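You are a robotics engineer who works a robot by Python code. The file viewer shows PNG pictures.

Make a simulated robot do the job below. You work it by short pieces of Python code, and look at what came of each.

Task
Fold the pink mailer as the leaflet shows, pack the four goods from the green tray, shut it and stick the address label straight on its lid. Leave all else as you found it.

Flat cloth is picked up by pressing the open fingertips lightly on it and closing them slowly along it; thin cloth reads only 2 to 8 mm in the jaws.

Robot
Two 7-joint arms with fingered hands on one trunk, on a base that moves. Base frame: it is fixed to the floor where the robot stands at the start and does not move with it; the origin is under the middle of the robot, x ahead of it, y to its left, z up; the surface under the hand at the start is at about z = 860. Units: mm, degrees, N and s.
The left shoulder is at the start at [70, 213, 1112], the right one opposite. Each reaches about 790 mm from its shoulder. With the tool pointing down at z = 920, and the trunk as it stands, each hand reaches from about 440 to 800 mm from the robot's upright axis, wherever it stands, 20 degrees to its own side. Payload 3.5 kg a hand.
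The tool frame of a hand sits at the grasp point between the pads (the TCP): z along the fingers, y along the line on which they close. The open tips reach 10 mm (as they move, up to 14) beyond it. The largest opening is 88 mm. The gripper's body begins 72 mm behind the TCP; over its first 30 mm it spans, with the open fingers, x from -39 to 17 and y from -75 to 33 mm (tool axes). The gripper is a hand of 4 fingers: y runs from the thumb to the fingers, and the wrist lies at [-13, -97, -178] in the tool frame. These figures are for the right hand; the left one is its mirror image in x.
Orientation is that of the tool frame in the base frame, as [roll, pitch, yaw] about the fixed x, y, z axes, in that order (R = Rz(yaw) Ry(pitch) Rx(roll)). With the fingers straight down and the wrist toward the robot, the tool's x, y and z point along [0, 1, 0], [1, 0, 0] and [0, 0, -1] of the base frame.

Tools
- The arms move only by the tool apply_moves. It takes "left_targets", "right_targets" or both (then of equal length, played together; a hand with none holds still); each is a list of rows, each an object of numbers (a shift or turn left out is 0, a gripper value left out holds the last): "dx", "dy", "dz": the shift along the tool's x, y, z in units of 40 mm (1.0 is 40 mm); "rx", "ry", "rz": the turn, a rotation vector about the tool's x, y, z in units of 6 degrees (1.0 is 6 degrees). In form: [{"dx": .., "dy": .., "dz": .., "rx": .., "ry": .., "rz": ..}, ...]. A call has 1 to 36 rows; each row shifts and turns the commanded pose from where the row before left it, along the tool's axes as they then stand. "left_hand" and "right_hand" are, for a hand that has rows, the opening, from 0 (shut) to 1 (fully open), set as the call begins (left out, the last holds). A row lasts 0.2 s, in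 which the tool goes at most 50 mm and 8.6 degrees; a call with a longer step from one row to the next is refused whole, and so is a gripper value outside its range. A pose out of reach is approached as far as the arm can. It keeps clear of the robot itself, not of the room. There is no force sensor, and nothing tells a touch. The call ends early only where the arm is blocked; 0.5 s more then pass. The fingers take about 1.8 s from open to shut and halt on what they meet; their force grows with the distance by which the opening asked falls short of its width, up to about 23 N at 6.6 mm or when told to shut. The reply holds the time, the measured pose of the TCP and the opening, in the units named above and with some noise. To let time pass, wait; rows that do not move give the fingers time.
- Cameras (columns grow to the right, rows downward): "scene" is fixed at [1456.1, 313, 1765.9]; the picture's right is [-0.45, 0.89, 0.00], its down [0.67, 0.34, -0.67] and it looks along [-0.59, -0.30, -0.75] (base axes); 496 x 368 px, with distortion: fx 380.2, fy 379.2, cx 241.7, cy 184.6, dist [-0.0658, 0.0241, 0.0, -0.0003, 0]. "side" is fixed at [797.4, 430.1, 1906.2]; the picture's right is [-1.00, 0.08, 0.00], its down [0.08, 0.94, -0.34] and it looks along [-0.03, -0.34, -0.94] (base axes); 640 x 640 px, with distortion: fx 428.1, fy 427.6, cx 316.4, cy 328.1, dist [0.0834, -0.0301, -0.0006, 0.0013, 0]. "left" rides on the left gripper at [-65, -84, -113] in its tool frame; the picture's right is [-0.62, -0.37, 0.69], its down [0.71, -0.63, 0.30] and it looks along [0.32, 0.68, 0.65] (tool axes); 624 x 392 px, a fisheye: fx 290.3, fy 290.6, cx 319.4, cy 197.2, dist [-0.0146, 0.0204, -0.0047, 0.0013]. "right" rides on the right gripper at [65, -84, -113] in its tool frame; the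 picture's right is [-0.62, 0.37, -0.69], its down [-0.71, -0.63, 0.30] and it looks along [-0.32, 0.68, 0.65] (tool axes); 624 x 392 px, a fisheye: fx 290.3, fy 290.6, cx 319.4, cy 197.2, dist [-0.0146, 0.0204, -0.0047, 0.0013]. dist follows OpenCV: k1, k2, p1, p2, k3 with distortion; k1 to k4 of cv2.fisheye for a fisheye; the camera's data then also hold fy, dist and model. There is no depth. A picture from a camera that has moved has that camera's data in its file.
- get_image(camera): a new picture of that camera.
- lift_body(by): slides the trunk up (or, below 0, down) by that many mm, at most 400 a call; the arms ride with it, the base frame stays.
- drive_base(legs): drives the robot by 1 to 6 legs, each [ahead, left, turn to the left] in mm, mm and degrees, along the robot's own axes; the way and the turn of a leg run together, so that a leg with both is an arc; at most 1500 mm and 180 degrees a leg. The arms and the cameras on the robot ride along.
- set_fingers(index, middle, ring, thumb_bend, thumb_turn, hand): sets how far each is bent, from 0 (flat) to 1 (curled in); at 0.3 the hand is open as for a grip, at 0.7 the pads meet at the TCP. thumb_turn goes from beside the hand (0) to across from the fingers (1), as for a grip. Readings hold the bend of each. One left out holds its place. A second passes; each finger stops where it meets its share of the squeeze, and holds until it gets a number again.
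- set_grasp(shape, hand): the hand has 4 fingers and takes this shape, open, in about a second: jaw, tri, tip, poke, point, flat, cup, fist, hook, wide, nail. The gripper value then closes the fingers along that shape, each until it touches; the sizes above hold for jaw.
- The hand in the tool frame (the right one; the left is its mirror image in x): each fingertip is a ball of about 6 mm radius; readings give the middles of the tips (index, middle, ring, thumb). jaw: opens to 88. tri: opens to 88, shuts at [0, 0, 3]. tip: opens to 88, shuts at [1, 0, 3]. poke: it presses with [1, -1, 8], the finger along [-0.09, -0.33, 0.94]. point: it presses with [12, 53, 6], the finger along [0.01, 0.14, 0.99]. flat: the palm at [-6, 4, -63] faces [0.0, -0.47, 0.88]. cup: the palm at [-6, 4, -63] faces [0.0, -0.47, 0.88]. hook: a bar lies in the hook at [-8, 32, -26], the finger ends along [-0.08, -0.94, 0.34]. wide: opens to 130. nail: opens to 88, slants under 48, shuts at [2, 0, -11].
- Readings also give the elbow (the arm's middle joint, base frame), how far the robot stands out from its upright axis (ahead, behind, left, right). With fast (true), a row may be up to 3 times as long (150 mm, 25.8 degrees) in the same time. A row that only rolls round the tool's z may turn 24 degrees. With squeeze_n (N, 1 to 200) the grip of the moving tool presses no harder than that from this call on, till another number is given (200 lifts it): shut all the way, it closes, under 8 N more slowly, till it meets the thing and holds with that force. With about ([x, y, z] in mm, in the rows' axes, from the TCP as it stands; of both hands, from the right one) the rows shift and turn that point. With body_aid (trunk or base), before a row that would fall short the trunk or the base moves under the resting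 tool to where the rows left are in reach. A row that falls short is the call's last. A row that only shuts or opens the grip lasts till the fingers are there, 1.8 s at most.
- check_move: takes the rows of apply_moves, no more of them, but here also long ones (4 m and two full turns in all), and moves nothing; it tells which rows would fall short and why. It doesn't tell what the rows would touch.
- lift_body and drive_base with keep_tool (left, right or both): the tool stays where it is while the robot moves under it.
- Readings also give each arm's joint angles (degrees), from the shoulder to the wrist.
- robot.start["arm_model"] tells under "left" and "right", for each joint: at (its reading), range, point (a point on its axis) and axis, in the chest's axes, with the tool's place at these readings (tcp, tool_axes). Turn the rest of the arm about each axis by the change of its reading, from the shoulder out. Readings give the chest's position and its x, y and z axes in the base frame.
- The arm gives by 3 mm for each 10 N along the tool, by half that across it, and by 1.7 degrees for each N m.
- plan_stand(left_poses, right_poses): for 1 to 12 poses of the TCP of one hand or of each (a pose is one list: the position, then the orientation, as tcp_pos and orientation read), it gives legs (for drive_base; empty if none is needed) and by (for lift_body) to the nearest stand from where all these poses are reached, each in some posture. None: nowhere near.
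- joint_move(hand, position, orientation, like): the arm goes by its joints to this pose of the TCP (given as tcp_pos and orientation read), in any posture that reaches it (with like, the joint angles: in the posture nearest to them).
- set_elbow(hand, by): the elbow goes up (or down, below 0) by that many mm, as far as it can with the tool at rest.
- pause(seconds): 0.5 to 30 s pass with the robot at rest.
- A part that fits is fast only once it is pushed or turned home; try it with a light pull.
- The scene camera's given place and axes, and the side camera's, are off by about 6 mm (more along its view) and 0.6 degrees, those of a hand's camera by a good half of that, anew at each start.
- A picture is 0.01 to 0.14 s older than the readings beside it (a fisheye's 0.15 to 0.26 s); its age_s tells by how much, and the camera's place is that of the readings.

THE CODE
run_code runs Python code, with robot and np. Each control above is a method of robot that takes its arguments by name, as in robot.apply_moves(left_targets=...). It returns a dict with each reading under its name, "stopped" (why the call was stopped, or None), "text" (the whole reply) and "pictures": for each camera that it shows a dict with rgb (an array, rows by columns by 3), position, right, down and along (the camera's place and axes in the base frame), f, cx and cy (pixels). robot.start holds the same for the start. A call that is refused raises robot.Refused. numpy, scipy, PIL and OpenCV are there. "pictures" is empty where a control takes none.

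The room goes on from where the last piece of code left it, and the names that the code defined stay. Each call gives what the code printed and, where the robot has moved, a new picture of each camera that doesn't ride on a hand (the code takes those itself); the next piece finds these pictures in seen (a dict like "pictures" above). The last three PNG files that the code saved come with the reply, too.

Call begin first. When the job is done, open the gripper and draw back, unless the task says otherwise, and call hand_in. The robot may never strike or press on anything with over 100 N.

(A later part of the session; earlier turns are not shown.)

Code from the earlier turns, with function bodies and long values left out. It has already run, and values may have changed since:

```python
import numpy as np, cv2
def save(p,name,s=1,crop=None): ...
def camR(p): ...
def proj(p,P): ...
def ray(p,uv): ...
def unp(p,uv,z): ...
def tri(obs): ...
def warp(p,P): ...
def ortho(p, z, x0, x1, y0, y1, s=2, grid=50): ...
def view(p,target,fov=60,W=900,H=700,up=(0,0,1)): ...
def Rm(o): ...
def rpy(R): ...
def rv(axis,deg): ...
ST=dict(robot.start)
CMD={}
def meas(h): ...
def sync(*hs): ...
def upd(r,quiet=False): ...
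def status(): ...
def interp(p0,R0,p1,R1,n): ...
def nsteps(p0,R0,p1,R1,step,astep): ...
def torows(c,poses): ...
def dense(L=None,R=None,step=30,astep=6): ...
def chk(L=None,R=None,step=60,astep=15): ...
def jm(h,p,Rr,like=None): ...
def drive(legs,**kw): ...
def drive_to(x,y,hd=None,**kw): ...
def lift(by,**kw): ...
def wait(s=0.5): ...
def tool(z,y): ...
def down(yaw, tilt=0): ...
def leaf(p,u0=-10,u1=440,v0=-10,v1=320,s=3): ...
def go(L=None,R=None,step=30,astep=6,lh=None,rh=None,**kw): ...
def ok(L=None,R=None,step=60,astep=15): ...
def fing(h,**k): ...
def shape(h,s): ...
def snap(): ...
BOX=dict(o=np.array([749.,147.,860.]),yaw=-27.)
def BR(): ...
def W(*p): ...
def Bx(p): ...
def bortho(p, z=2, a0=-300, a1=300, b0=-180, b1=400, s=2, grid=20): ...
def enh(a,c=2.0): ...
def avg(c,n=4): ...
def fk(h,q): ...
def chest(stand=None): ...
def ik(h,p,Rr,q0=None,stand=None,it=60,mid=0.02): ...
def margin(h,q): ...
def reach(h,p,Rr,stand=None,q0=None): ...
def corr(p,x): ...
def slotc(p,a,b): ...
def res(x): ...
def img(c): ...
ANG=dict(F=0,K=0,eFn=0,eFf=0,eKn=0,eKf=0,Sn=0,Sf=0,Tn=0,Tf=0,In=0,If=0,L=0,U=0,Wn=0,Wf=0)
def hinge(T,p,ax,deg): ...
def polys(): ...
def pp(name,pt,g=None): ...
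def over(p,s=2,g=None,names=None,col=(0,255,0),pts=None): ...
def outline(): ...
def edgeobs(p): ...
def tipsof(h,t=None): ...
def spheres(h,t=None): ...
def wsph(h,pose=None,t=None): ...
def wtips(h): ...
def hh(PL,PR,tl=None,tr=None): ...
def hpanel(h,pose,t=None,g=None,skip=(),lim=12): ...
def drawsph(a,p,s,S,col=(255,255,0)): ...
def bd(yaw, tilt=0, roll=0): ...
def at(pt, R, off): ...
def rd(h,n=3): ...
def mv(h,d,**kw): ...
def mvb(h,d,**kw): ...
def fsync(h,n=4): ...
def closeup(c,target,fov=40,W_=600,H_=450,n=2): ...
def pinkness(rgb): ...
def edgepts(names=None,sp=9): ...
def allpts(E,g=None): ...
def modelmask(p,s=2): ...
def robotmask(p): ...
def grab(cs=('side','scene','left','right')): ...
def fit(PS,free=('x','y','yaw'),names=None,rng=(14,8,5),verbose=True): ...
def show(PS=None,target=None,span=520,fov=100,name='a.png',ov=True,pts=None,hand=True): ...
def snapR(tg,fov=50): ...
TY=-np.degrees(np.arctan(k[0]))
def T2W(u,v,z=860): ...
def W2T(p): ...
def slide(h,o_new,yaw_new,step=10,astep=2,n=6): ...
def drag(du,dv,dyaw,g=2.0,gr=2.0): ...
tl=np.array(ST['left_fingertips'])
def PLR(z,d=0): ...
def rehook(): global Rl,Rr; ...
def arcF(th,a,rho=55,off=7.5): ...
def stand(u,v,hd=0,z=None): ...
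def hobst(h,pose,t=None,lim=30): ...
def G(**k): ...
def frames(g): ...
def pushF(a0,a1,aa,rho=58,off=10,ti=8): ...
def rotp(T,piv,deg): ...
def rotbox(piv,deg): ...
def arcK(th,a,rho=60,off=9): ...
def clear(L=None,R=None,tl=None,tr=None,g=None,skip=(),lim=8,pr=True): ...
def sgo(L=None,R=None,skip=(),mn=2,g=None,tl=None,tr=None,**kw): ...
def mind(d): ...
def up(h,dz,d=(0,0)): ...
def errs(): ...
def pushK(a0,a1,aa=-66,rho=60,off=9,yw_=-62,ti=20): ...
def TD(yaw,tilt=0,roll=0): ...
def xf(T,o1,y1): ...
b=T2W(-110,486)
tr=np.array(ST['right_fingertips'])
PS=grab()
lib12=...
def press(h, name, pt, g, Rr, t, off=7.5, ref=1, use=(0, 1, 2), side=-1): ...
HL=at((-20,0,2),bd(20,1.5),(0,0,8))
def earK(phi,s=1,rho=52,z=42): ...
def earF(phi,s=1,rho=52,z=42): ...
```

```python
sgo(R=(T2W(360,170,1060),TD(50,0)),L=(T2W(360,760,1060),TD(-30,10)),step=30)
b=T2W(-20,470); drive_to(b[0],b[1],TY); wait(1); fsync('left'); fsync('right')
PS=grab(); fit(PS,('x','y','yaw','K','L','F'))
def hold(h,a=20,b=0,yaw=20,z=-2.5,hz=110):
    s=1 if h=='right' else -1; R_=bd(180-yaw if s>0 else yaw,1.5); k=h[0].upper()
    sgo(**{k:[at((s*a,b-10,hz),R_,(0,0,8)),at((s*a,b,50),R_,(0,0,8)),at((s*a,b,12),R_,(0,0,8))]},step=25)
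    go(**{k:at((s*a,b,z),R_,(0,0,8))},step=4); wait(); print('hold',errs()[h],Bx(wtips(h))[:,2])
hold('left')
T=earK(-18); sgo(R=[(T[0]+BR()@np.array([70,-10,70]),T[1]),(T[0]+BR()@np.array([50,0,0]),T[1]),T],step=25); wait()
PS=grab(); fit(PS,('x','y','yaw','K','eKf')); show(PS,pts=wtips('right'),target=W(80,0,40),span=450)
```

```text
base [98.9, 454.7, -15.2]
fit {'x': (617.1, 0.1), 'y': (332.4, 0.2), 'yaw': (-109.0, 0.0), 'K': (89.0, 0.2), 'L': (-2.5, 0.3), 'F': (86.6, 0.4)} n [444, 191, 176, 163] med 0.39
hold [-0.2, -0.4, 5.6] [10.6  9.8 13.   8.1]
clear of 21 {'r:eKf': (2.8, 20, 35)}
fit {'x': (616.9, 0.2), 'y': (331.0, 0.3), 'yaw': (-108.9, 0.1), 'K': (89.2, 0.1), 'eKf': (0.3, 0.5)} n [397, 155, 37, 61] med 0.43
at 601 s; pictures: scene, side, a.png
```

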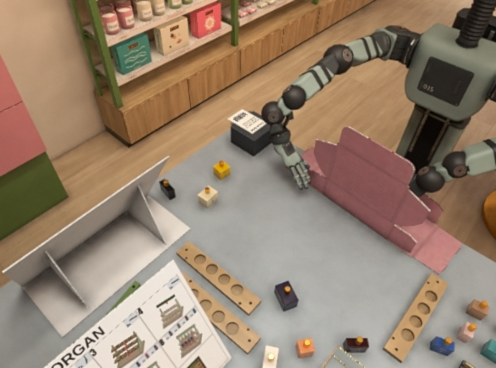

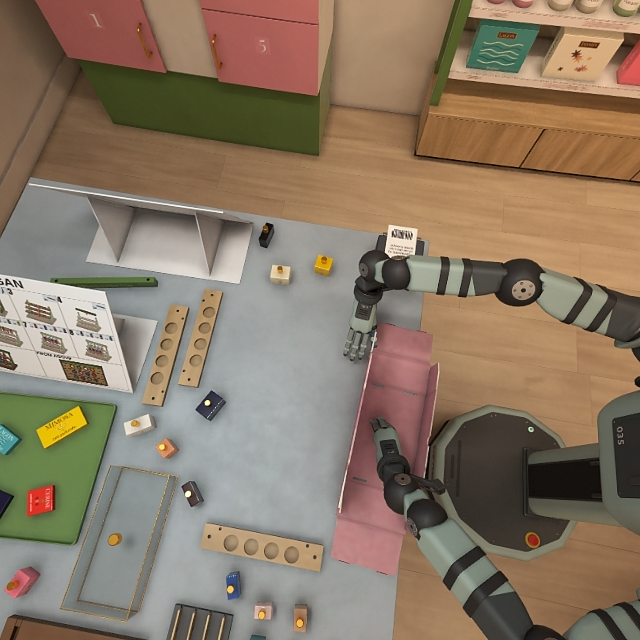

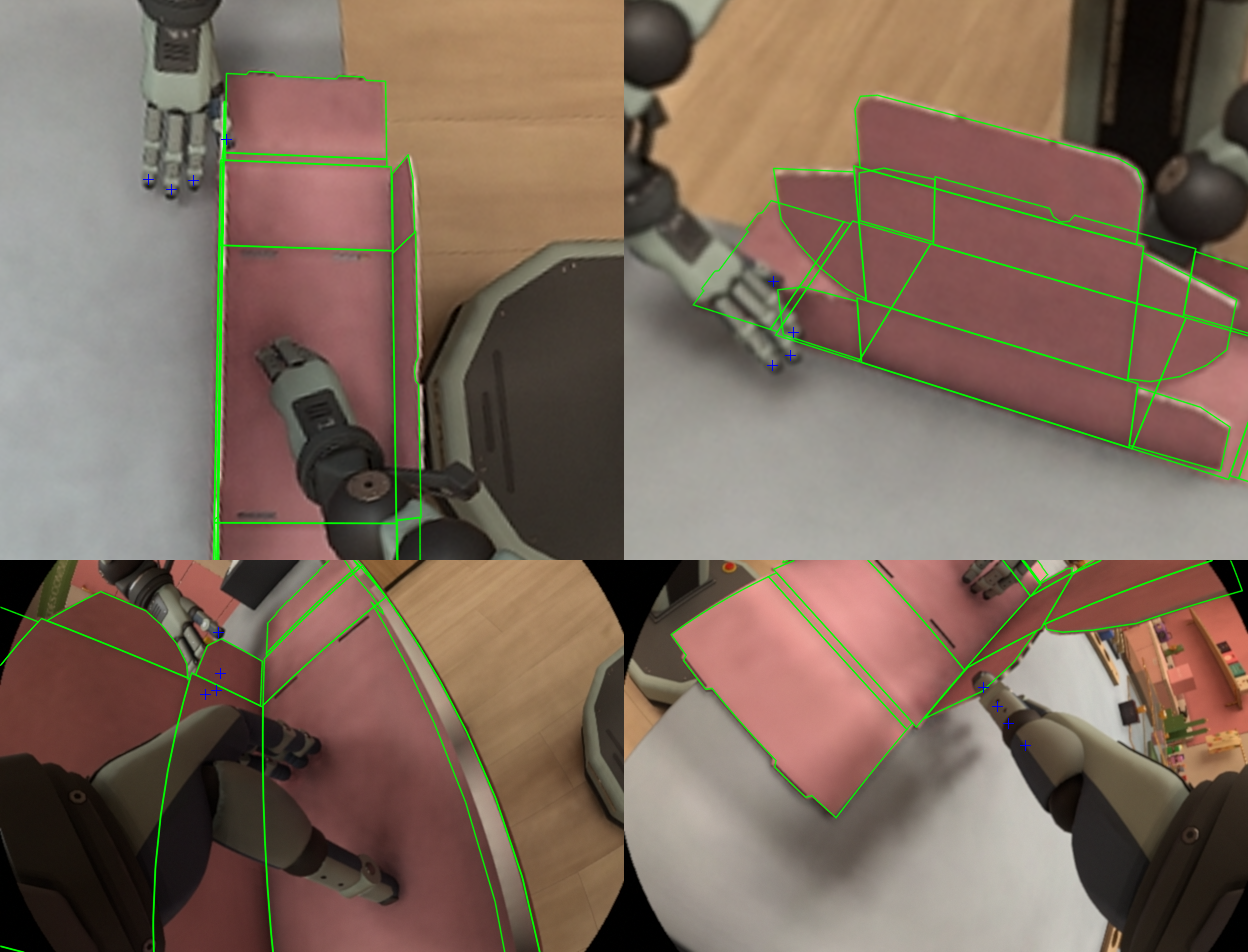

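```python
def swing(f,p0,p1,s=1,step=6,**k):
    n=max(1,int(abs(p1-p0)/10)); wp=[f(p,s,**k) for p in np.linspace(p0,p1,n+1)[1:]]
    key='R' if s>0 else 'L'
    assert ok(**{key:wp}); go(**{key:wp},step=step,astep=4); wait()
K0=ANG['K']
swing(earK,-18,90); ANG['eKf']=88; PS=grab(); fit(PS,('x','y','yaw','K','eKf')); show(PS,pts=wtips('right'),target=W(80,0,40),span=450); print(errs())
```

```text
fit {'x': (615.6, 0.2), 'y': (332.2, 0.3), 'yaw': (-111.3, 0.1), 'K': (89.0, 0.1), 'eKf': (88.1, 2.4)} n [332, 136, 52, 46] med 0.36
{'left': [-0.8, 2.1, 5.9], 'right': [-2.0, 0.7, 0.8]}
at 607 s; pictures: scene, side, a.png
```

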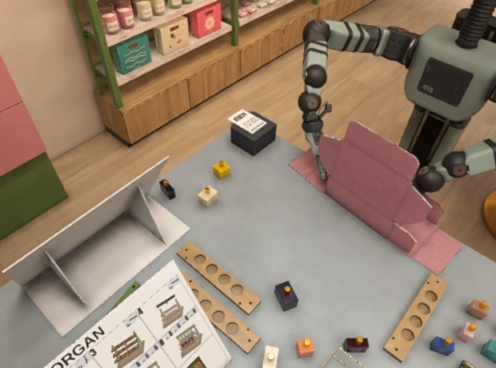

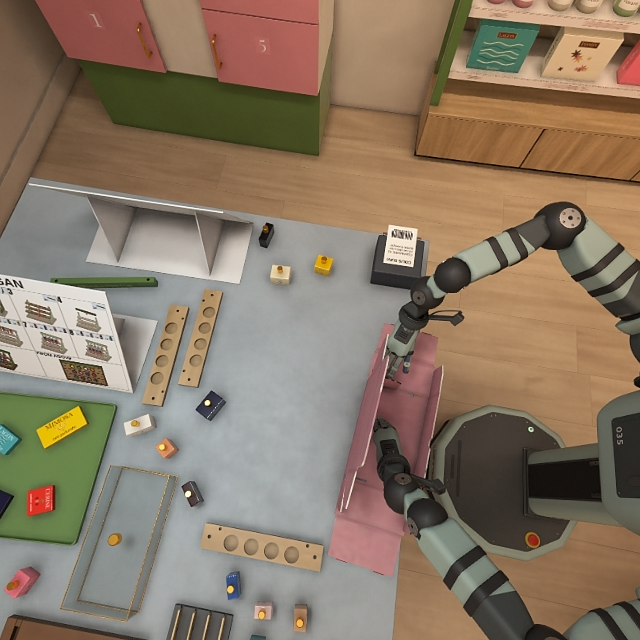

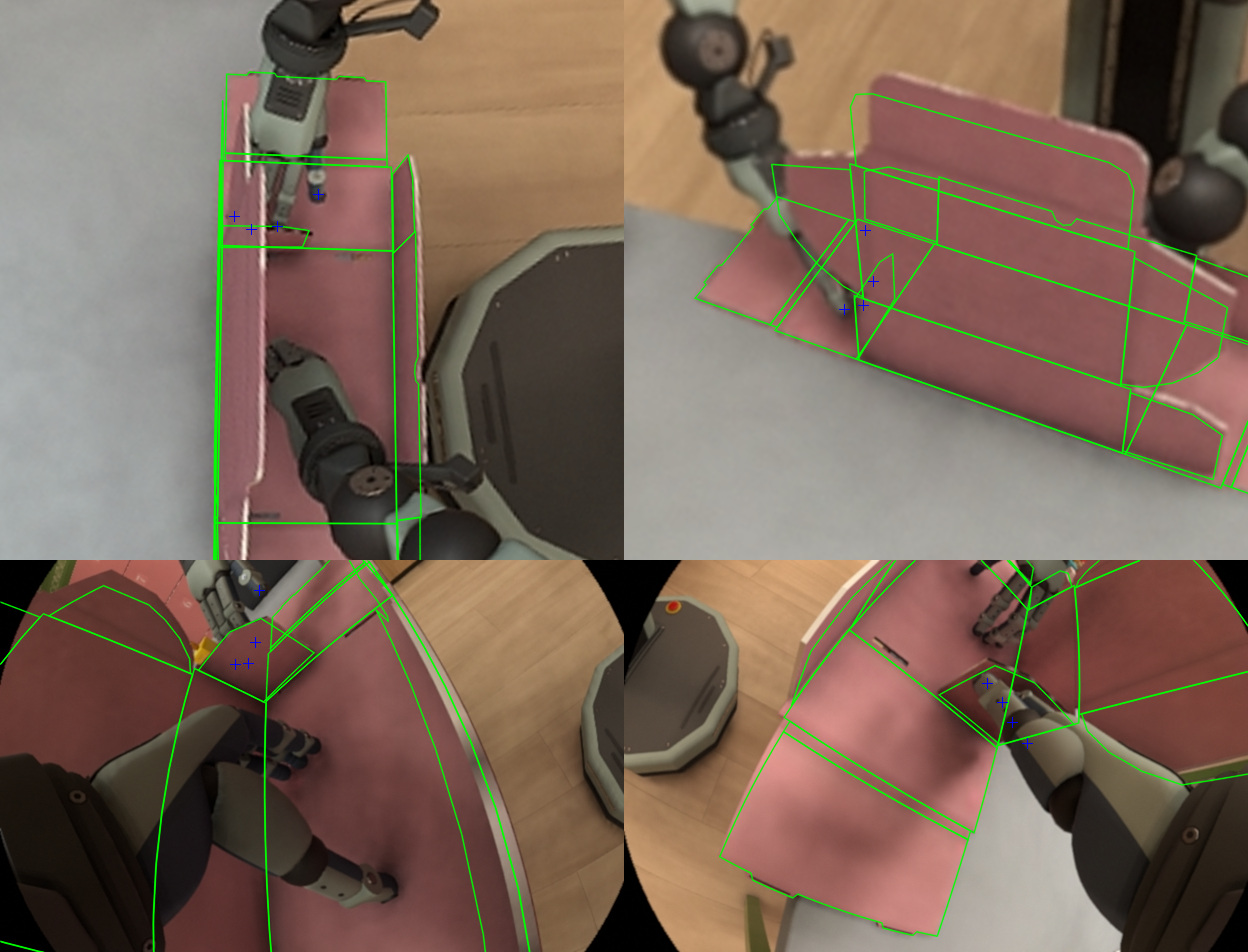

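```python
ANG['K']=95; fit(PS,('x','y','yaw','K','eKf'),rng=(20,14,8,5))
def earK(phi,s=1,rho=52,z=40):
    yw_=np.interp(phi,(0,130),(178,155)); h='right' if s>0 else 'left'; n='eKf' if s>0 else 'eKn'
    t=np.array(tr if s>0 else tl); R_=bd(yw_ if s>0 else 180-yw_,-10); g=G(**{n:phi})
    a=press(h,n,(s*(115+rho),76+z),g,R_,t,ref=0); b=press(h,n,(s*(115+rho),76+z),g,R_,t,ref=1); w=np.interp(phi,(25,70),(0,1))
    return (a[0]*(1-w)+b[0]*w,R_)
ANG['K']=92
go(R=earK(75),step=6); go(R=earK(90),step=6); swing(earK,90,126); ANG['eKf']=125; PS=grab(); fit(PS,('x','y','yaw','K','eKf'),rng=(20,14,8,5)); show(PS,pts=wtips('right'),target=W(80,0,40),span=450,name='b.png'); print(errs())
swing(earK,126,55); wait(1); ANG.update(eKf=85,K=90); PS=grab(); fit(PS,('x','y','yaw','K','eKf'),rng=(20,14,8,5)); show(PS,pts=wtips('right'),target=W(80,0,40),span=450)
```

```text
fit {'x': (615.0, 0.2), 'y': (332.4, 0.3), 'yaw': (-111.2, 0.1), 'K': (94.1, 0.2), 'eKf': (84.0, 1.8)} n [144, 161, 35, 48] med 0.29
fit {'x': (615.5, 0.3), 'y': (333.0, 0.4), 'yaw': (-111.0, 0.1), 'K': (87.2, 0.1), 'eKf': (124.2, 1.7)} n [123, 161, 85, 34] med 0.44
{'left': [-0.4, 1.7, 5.8], 'right': [0.8, -0.5, -1.7]}
fit {'x': (614.8, 0.3), 'y': (332.3, 0.3), 'yaw': (-111.1, 0.1), 'K': (85.8, 0.1), 'eKf': (68.5, 13.7)} n [114, 157, 42, 46] med 0.34
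at 623 s; pictures: scene, side, b.png, a.png
```

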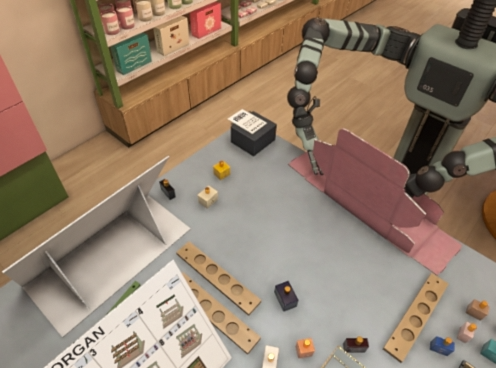

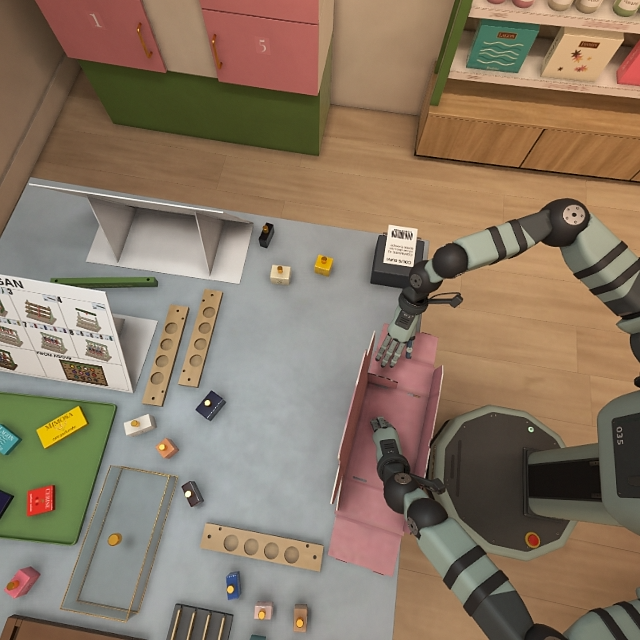

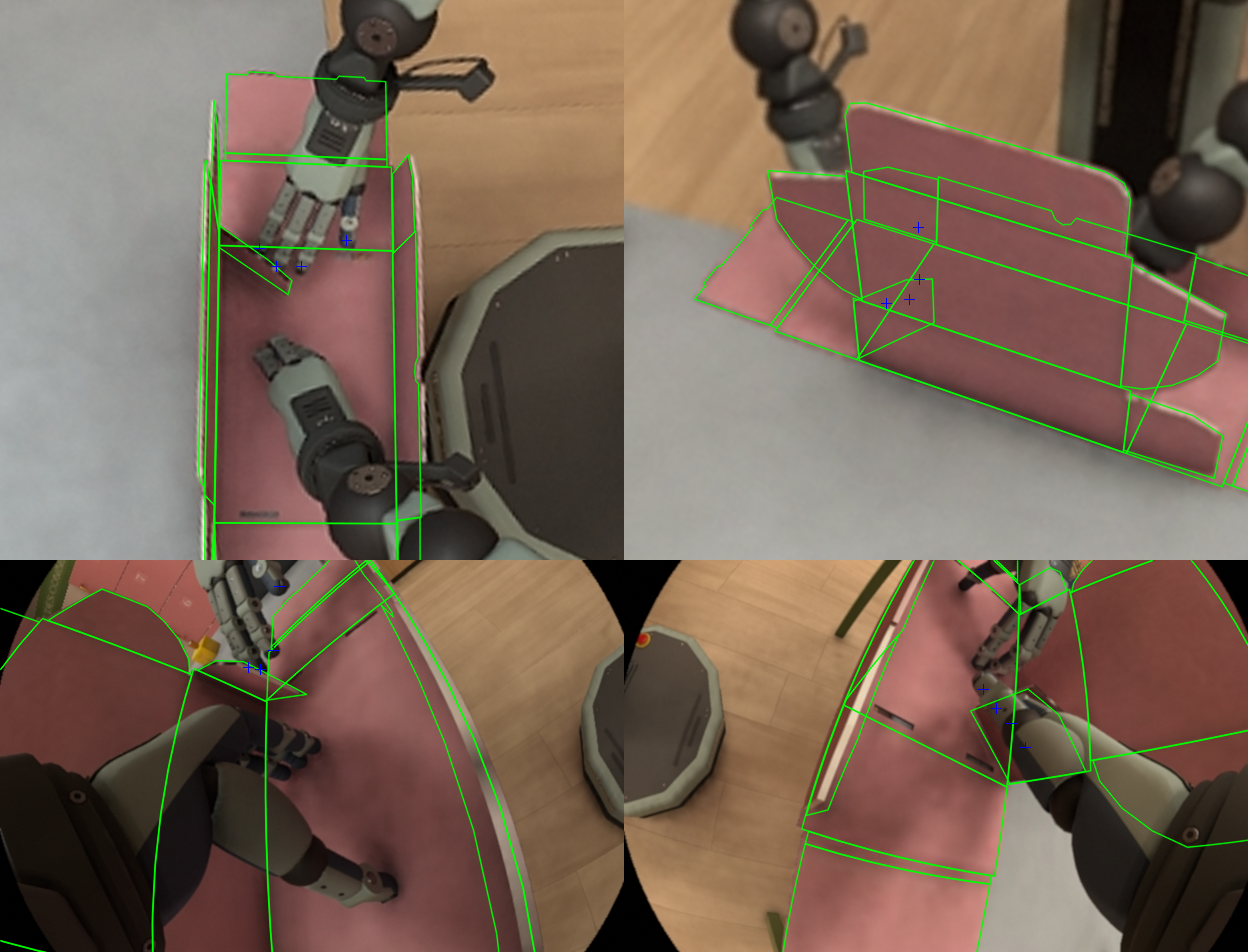

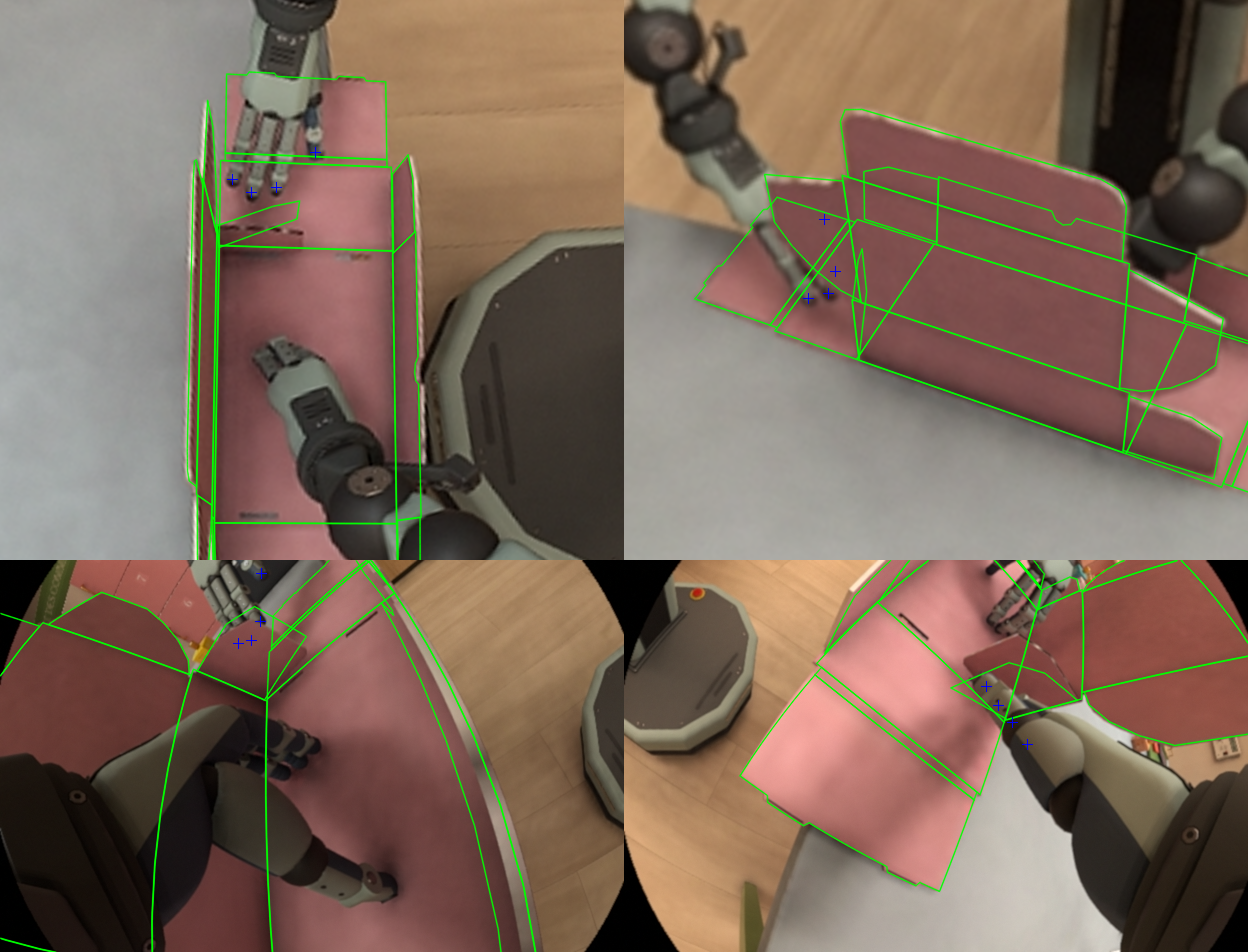

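```python
def cand(name,key,vals,pt,cams=('side','left','right'),fov=None,PS_=None,fn='a.png',sz=420):
    PS_=PS_ or PS; tg=W(pp(name,pt)); rows=[]
    for c in cams:
        p=PS_[c]; d=np.linalg.norm(tg-p['position']); v=view(p,tg,np.degrees(2*np.arctan(75/d)),sz,sz,up=BR()[:,1] if c=='side' else (0,0,1)); raw=enh(v['rgb']); v['rgb']=raw.copy()
        for x,col in zip(vals,((255,255,0),(0,255,0),(0,128,255))): v['rgb']=over(v,1,G(**{key:x}),[name] if isinstance(name,str) else name,col)
        rows.append(np.vstack([raw,v['rgb']]))
    save(np.hstack(rows),fn)
ANG['eKf']=90; cand('eKf','eKf',(82,90,98),(150,115))
```

```text
at 623 s; pictures: a.png
```

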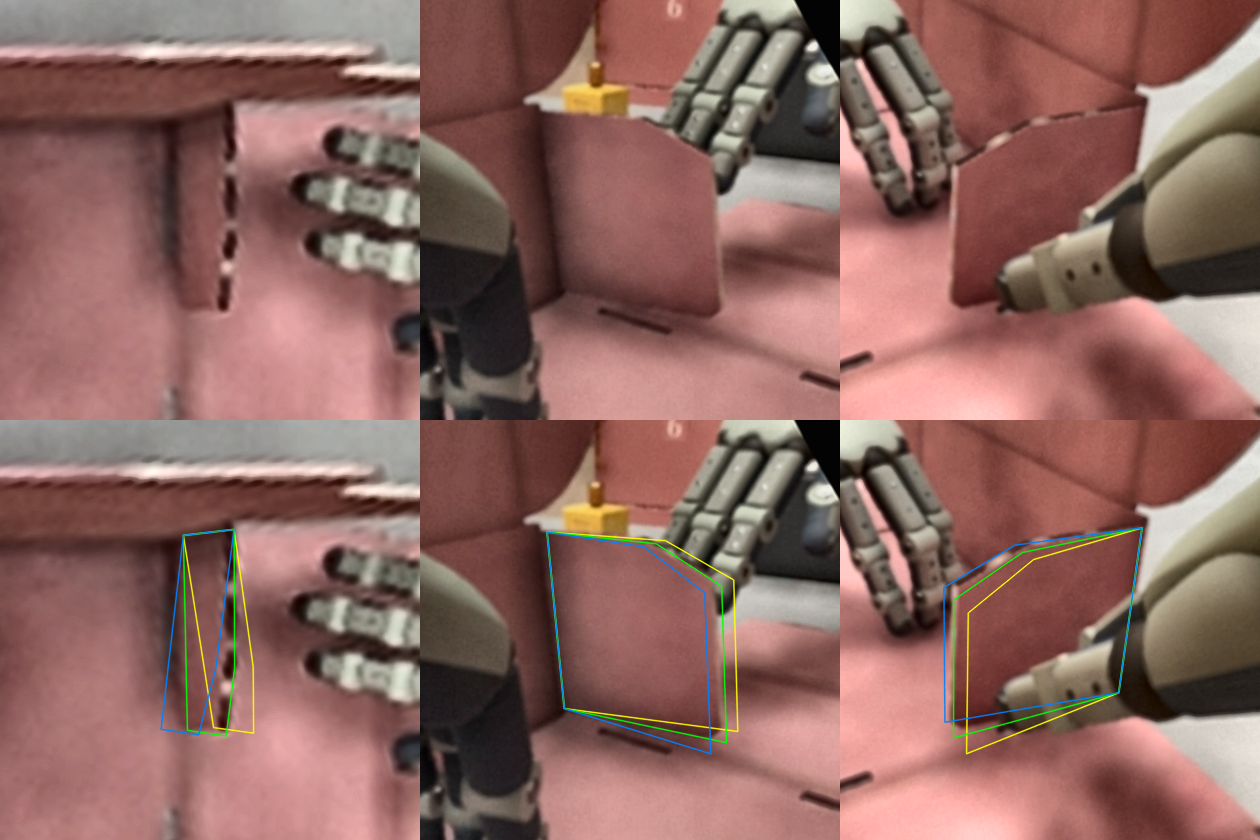

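```python
ANG.update(eKf=91)
def earF(phi,s=1,rho=52,z=40):
    yw_=np.interp(phi,(0,130),(160,180)); h='right' if s>0 else 'left'; n='eFf' if s>0 else 'eFn'
    t=np.array(tr if s>0 else tl); R_=bd(yw_ if s>0 else 180-yw_,-10); g=G(**{n:phi})
    a=press(h,n,(s*(115+rho),-76-z),g,R_,t,ref=2); b=press(h,n,(s*(115+rho),-76-z),g,R_,t,ref=1); w=np.interp(phi,(10,50),(0,1))
    return (a[0]*(1-w)+b[0]*w,R_)
for phi in(-18,0,30,60,90,125):
    T=earF(phi); print('F',phi,round(hh(CMD['left'],T)),hobst('right',T),hpanel('right',T,g=G(eFf=max(phi,0))),int(reach('right',*T)[0]))
T=earF(-18)
sgo(R=[up('right',15,(50,0)),(T[0]+BR()@np.array([60,-5,20]),T[1]),T],step=20)
swing(earF,-18,90); ANG['eFf']=88; PS=grab(); ANG['F']=92; fit(PS,('x','y','yaw','F')); print(errs())
swing(earF,90,123); ANG['eFf']=123; PS=grab(); fit(PS,('x','y','yaw','F')); cand('eFf','eFf',(115,123,131),(150,-115),fn='b.png')
swing(earF,123,58); wait(1); ANG['eFf']=90; PS=grab(); fit(PS,('x','y','yaw','F','K')); cand('eFf','eFf',(82,90,98),(150,-115))
```

```text
F -18 163 {} {} 7
F 0 157 {} {'eFf': (1.5, 26)} 11
F 30 144 {} {'eFf': (1.5, 26)} 21
F 60 117 {} {'eFf': (1.5, 26)} 32
F 90 89 {} {'eFf': (0.5, 17)} 38
F 125 64 {} {'eFf': (1.3, 8)} 41
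fit {'x': (614.0, 0.2), 'y': (332.6, 0.4), 'yaw': (-111.1, 0.1), 'F': (90.4, 0.6)} n [110, 158, 81, 132] med 0.4
{'left': [0.6, 0.6, 5.3], 'right': [-0.8, 0.0, -0.1]}
fit {'x': (613.7, 0.2), 'y': (333.4, 0.3), 'yaw': (-111.1, 0.1), 'F': (87.6, 0.5)} n [115, 162, 21, 119] med 0.48
fit {'x': (612.7, 0.2), 'y': (333.9, 0.2), 'yaw': (-111.1, 0.1), 'F': (85.1, 0.5), 'K': (85.3, 0.1)} n [116, 159, 82, 121] med 0.54
at 647 s; pictures: scene, side, b.png, a.png
```

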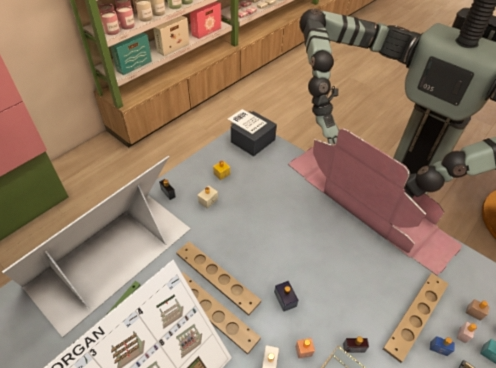

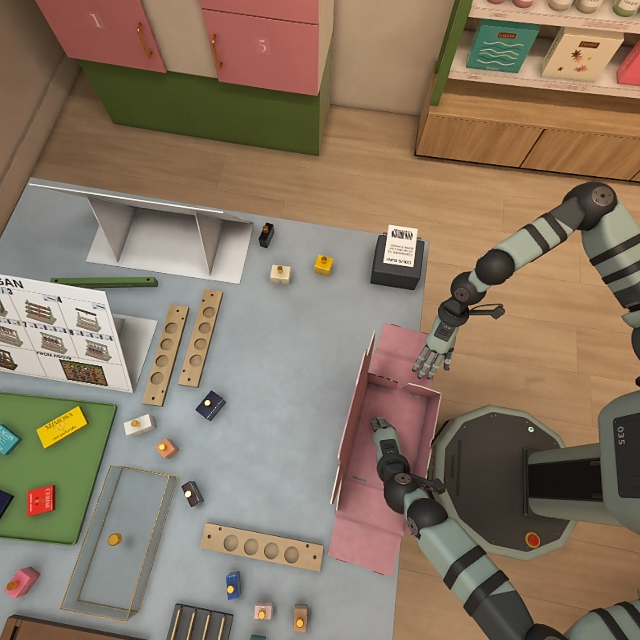

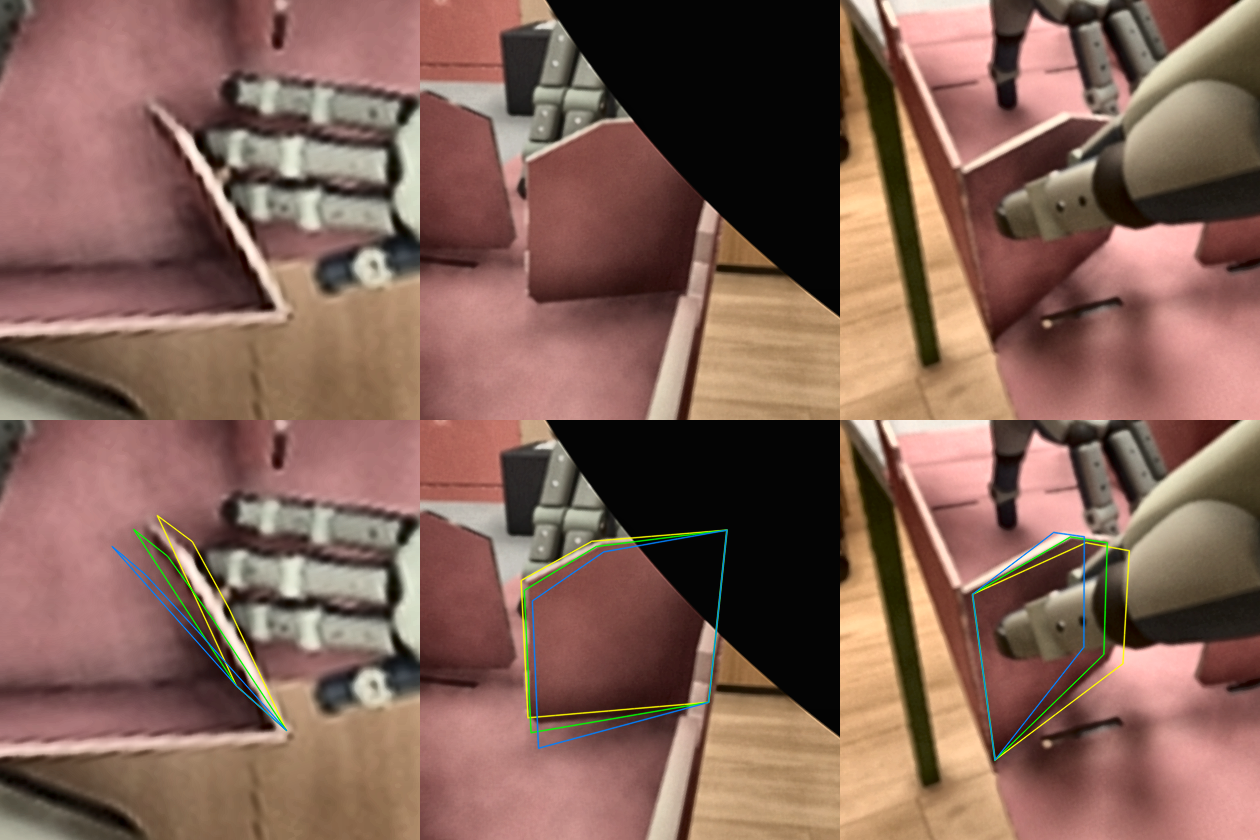

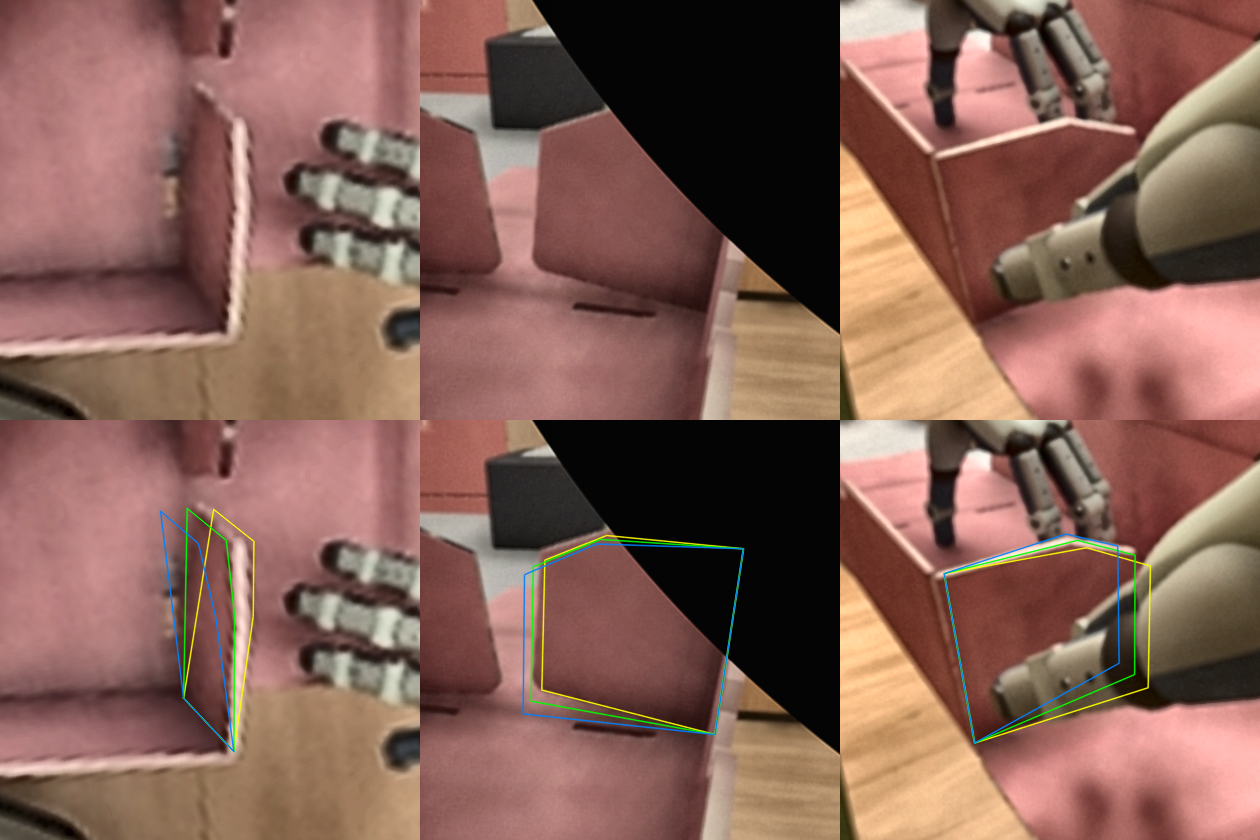

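```python
ANG.update(eFf=87)
go(L=up('left',20),step=5)
sgo(L=[up('left',110,(0,-10)),(W(-290,-100,170),bd(30,0))],R=[up('right',20,(40,0)),up('right',130,(50,-20))],step=25)
shape('left','flat'); shape('right','jaw'); go(R=(None,None),rh=1); wait(1)
b=T2W(-30,500); drive_to(b[0],b[1],TY-6); wait(1); fsync('left'); fsync('right'); tl=np.array(ST['left_fingertips'])
PS=grab(); fit(PS,('x','y','yaw','K','F','eKn','eFn')); print(W2T(BOX['o']),BOX['yaw']-TY)
HR=at((20,0,2),bd(160,1.5),(0,0,8))
print(int(reach('right',*HR)[0]),[int(reach('left',*f(p,-1))[0]) for f in(earF,earK) for p in(-18,60,125)],hpanel('right',HR))
print(hobst('left',earK(-18,-1)),hobst('left',earK(0,-1)))
```

```text
base [97.4, 492.0, -21.0]
fit {'x': (614.5, 0.2), 'y': (332.9, 0.3), 'yaw': (-111.0, 0.1), 'K': (85.6, 0.1), 'F': (83.3, 0.4), 'eKn': (3.0, 0.9), 'eFn': (-0.6, 0.8)} n [135, 179, 176, 169] med 0.37
[507.8 480.2 860. ] -96.09517980080388
37 [20, 37, 42, -112, 48, 45] {'base': (0.2, 35)}
{} {}
at 666 s; pictures: scene, side
```

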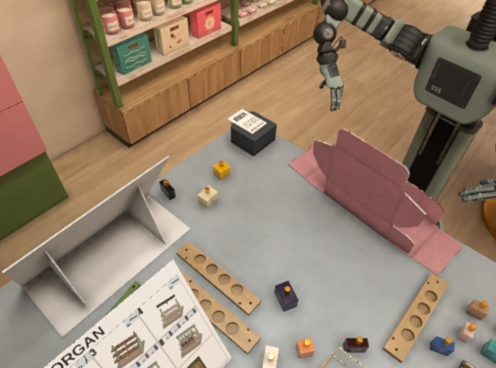

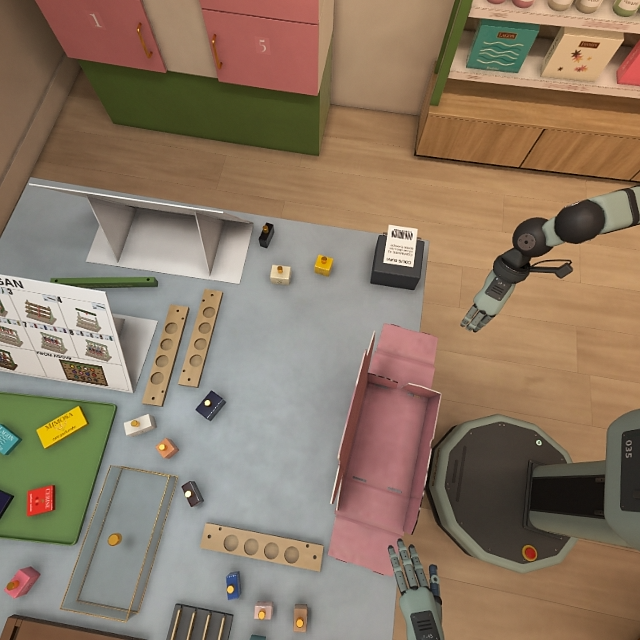

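```python
for u,v in((0,520),(10,540),(20,520)):
    st=stand(u,v,-6); print(u,v,int(reach('right',*HR,st)[0]),[int(reach('left',*f(p,-1),st)[0]) for f in(earF,earK) for p in(-18,60,125)])
b=T2W(0,525); drive_to(b[0],b[1],TY-6); wait(1); fsync('left'); fsync('right')
PS=grab(); fit(PS,('x','y','yaw','K','F'))
hold('right',a=10,z=-3)
T=earK(-18,-1); sgo(L=[(T[0]+BR()@np.array([-80,-30,70]),T[1]),(T[0]+BR()@np.array([-50,3,0]),T[1]),T],step=25,mn=0); wait()
PS=grab(); fit(PS,('x','y','yaw','K','eKn')); show(PS,pts=wtips('left'),target=W(-80,0,40),span=450)
```

```text
0 520 43 [12, 35, 40, 40, 44, 42]
10 540 44 [9, 32, 39, 42, 44, 40]
20 520 42 [7, 31, 36, 45, 42, 37]
base [135.6, 505.9, -21.1]
fit {'x': (614.6, 0.2), 'y': (332.8, 0.3), 'yaw': (-111.2, 0.1), 'K': (85.7, 0.1), 'F': (83.0, 0.4)} n [140, 182, 163, 171] med 0.34
hold [-0.3, -0.3, 4.6] [ 9.1  7.7 12.5  7. ]
clear of 20 {'l:eKn': (1.7, 19, 35)}
fit {'x': (616.0, 0.3), 'y': (334.4, 0.3), 'yaw': (-111.1, 0.1), 'K': (85.8, 0.1), 'eKn': (-0.5, 0.4)} n [91, 130, 55, 44] med 0.46
at 687 s; pictures: scene, side, a.png
```

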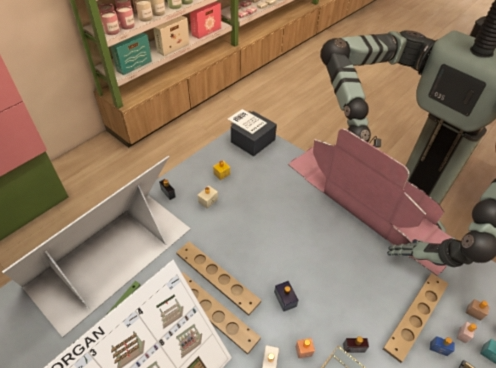

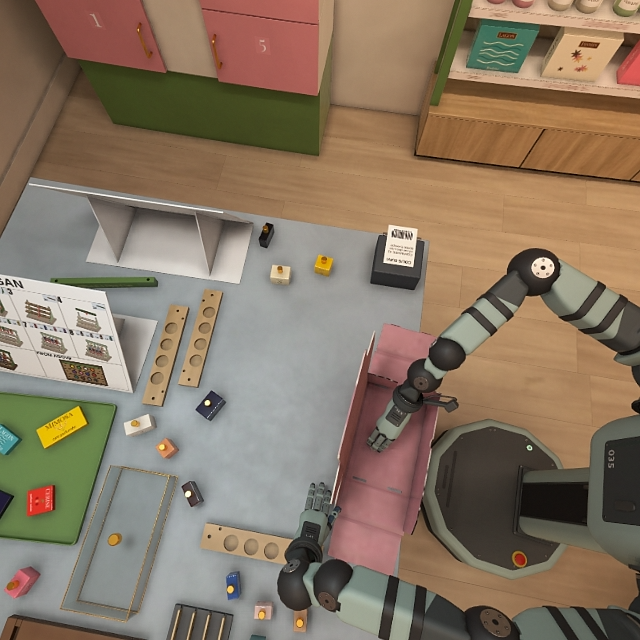

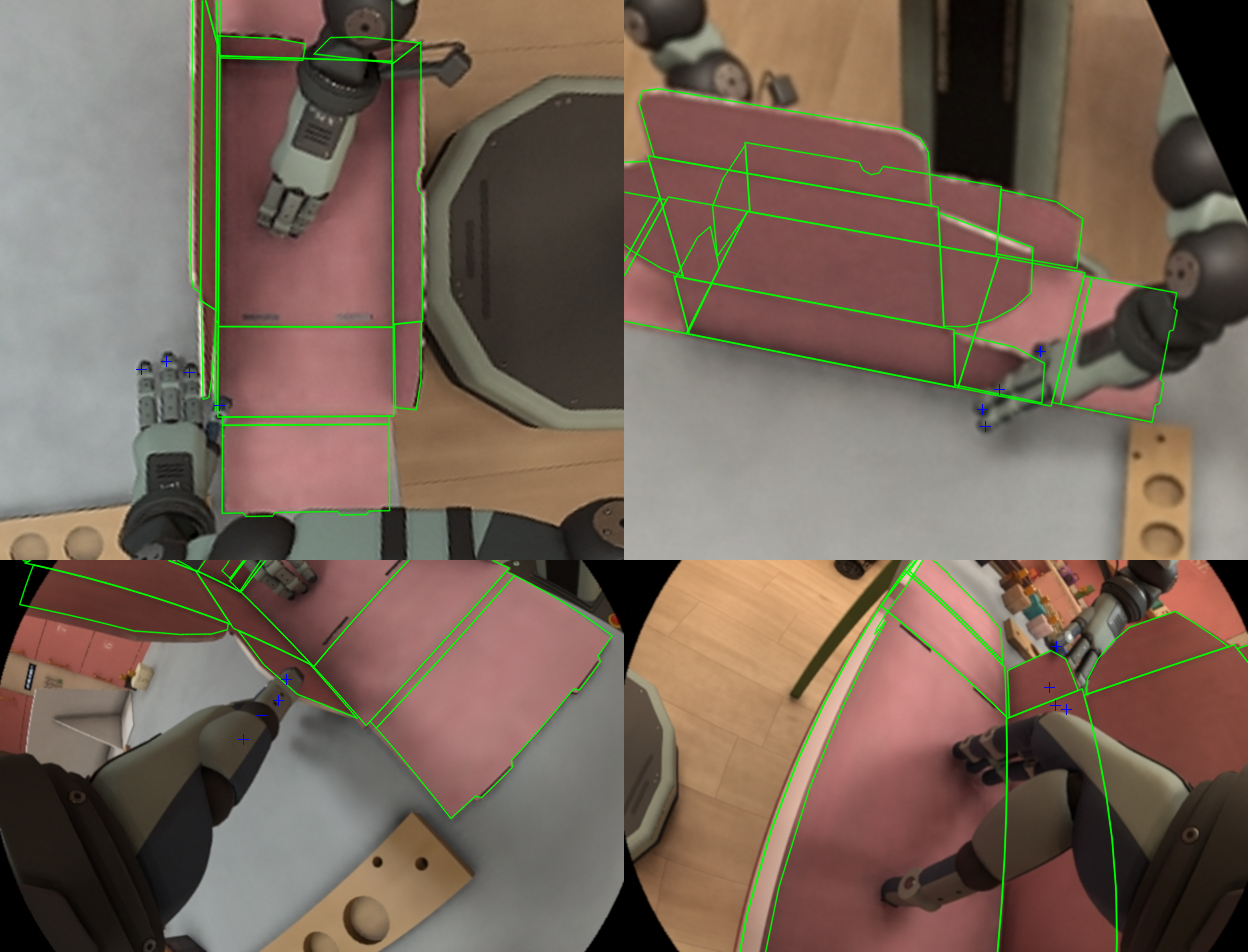

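```python
ANG['K']=89
swing(earK,-18,90,-1); ANG['eKn']=88; ANG['K']=91; PS=grab(); fit(PS,('x','y','yaw','K'),rng=(25,14,8,5)); print(errs())
ANG['K']=90; swing(earK,90,123,-1); ANG['eKn']=123; ANG['K']=87; PS=grab(); fit(PS,('x','y','yaw','K'),rng=(25,14,8,5)); cand('eKn','eKn',(115,123,131),(-150,115),fn='b.png')
swing(earK,123,55,-1); wait(1); ANG['eKn']=90; PS=grab(); fit(PS,('x','y','yaw','F','K'),rng=(25,14,8,5)); cand('eKn','eKn',(82,90,98),(-150,115))
```

```text
fit {'x': (616.4, 0.3), 'y': (334.1, 0.4), 'yaw': (-110.8, 0.1), 'K': (91.6, 0.3)} n [141, 142, 52, 31] med 0.27
{'left': [-0.8, -0.2, -0.2], 'right': [0.9, 0.6, 7.0]}
fit {'x': (616.6, 0.3), 'y': (332.7, 0.3), 'yaw': (-110.6, 0.1), 'K': (87.8, 0.1)} n [169, 143, 77, 40] med 0.35
fit {'x': (617.1, 0.3), 'y': (333.8, 0.5), 'yaw': (-110.9, 0.1), 'F': (81.8, 0.5), 'K': (86.0, 0.1)} n [101, 143, 52, 41] med 0.37
at 710 s; pictures: scene, side, b.png, a.png
```

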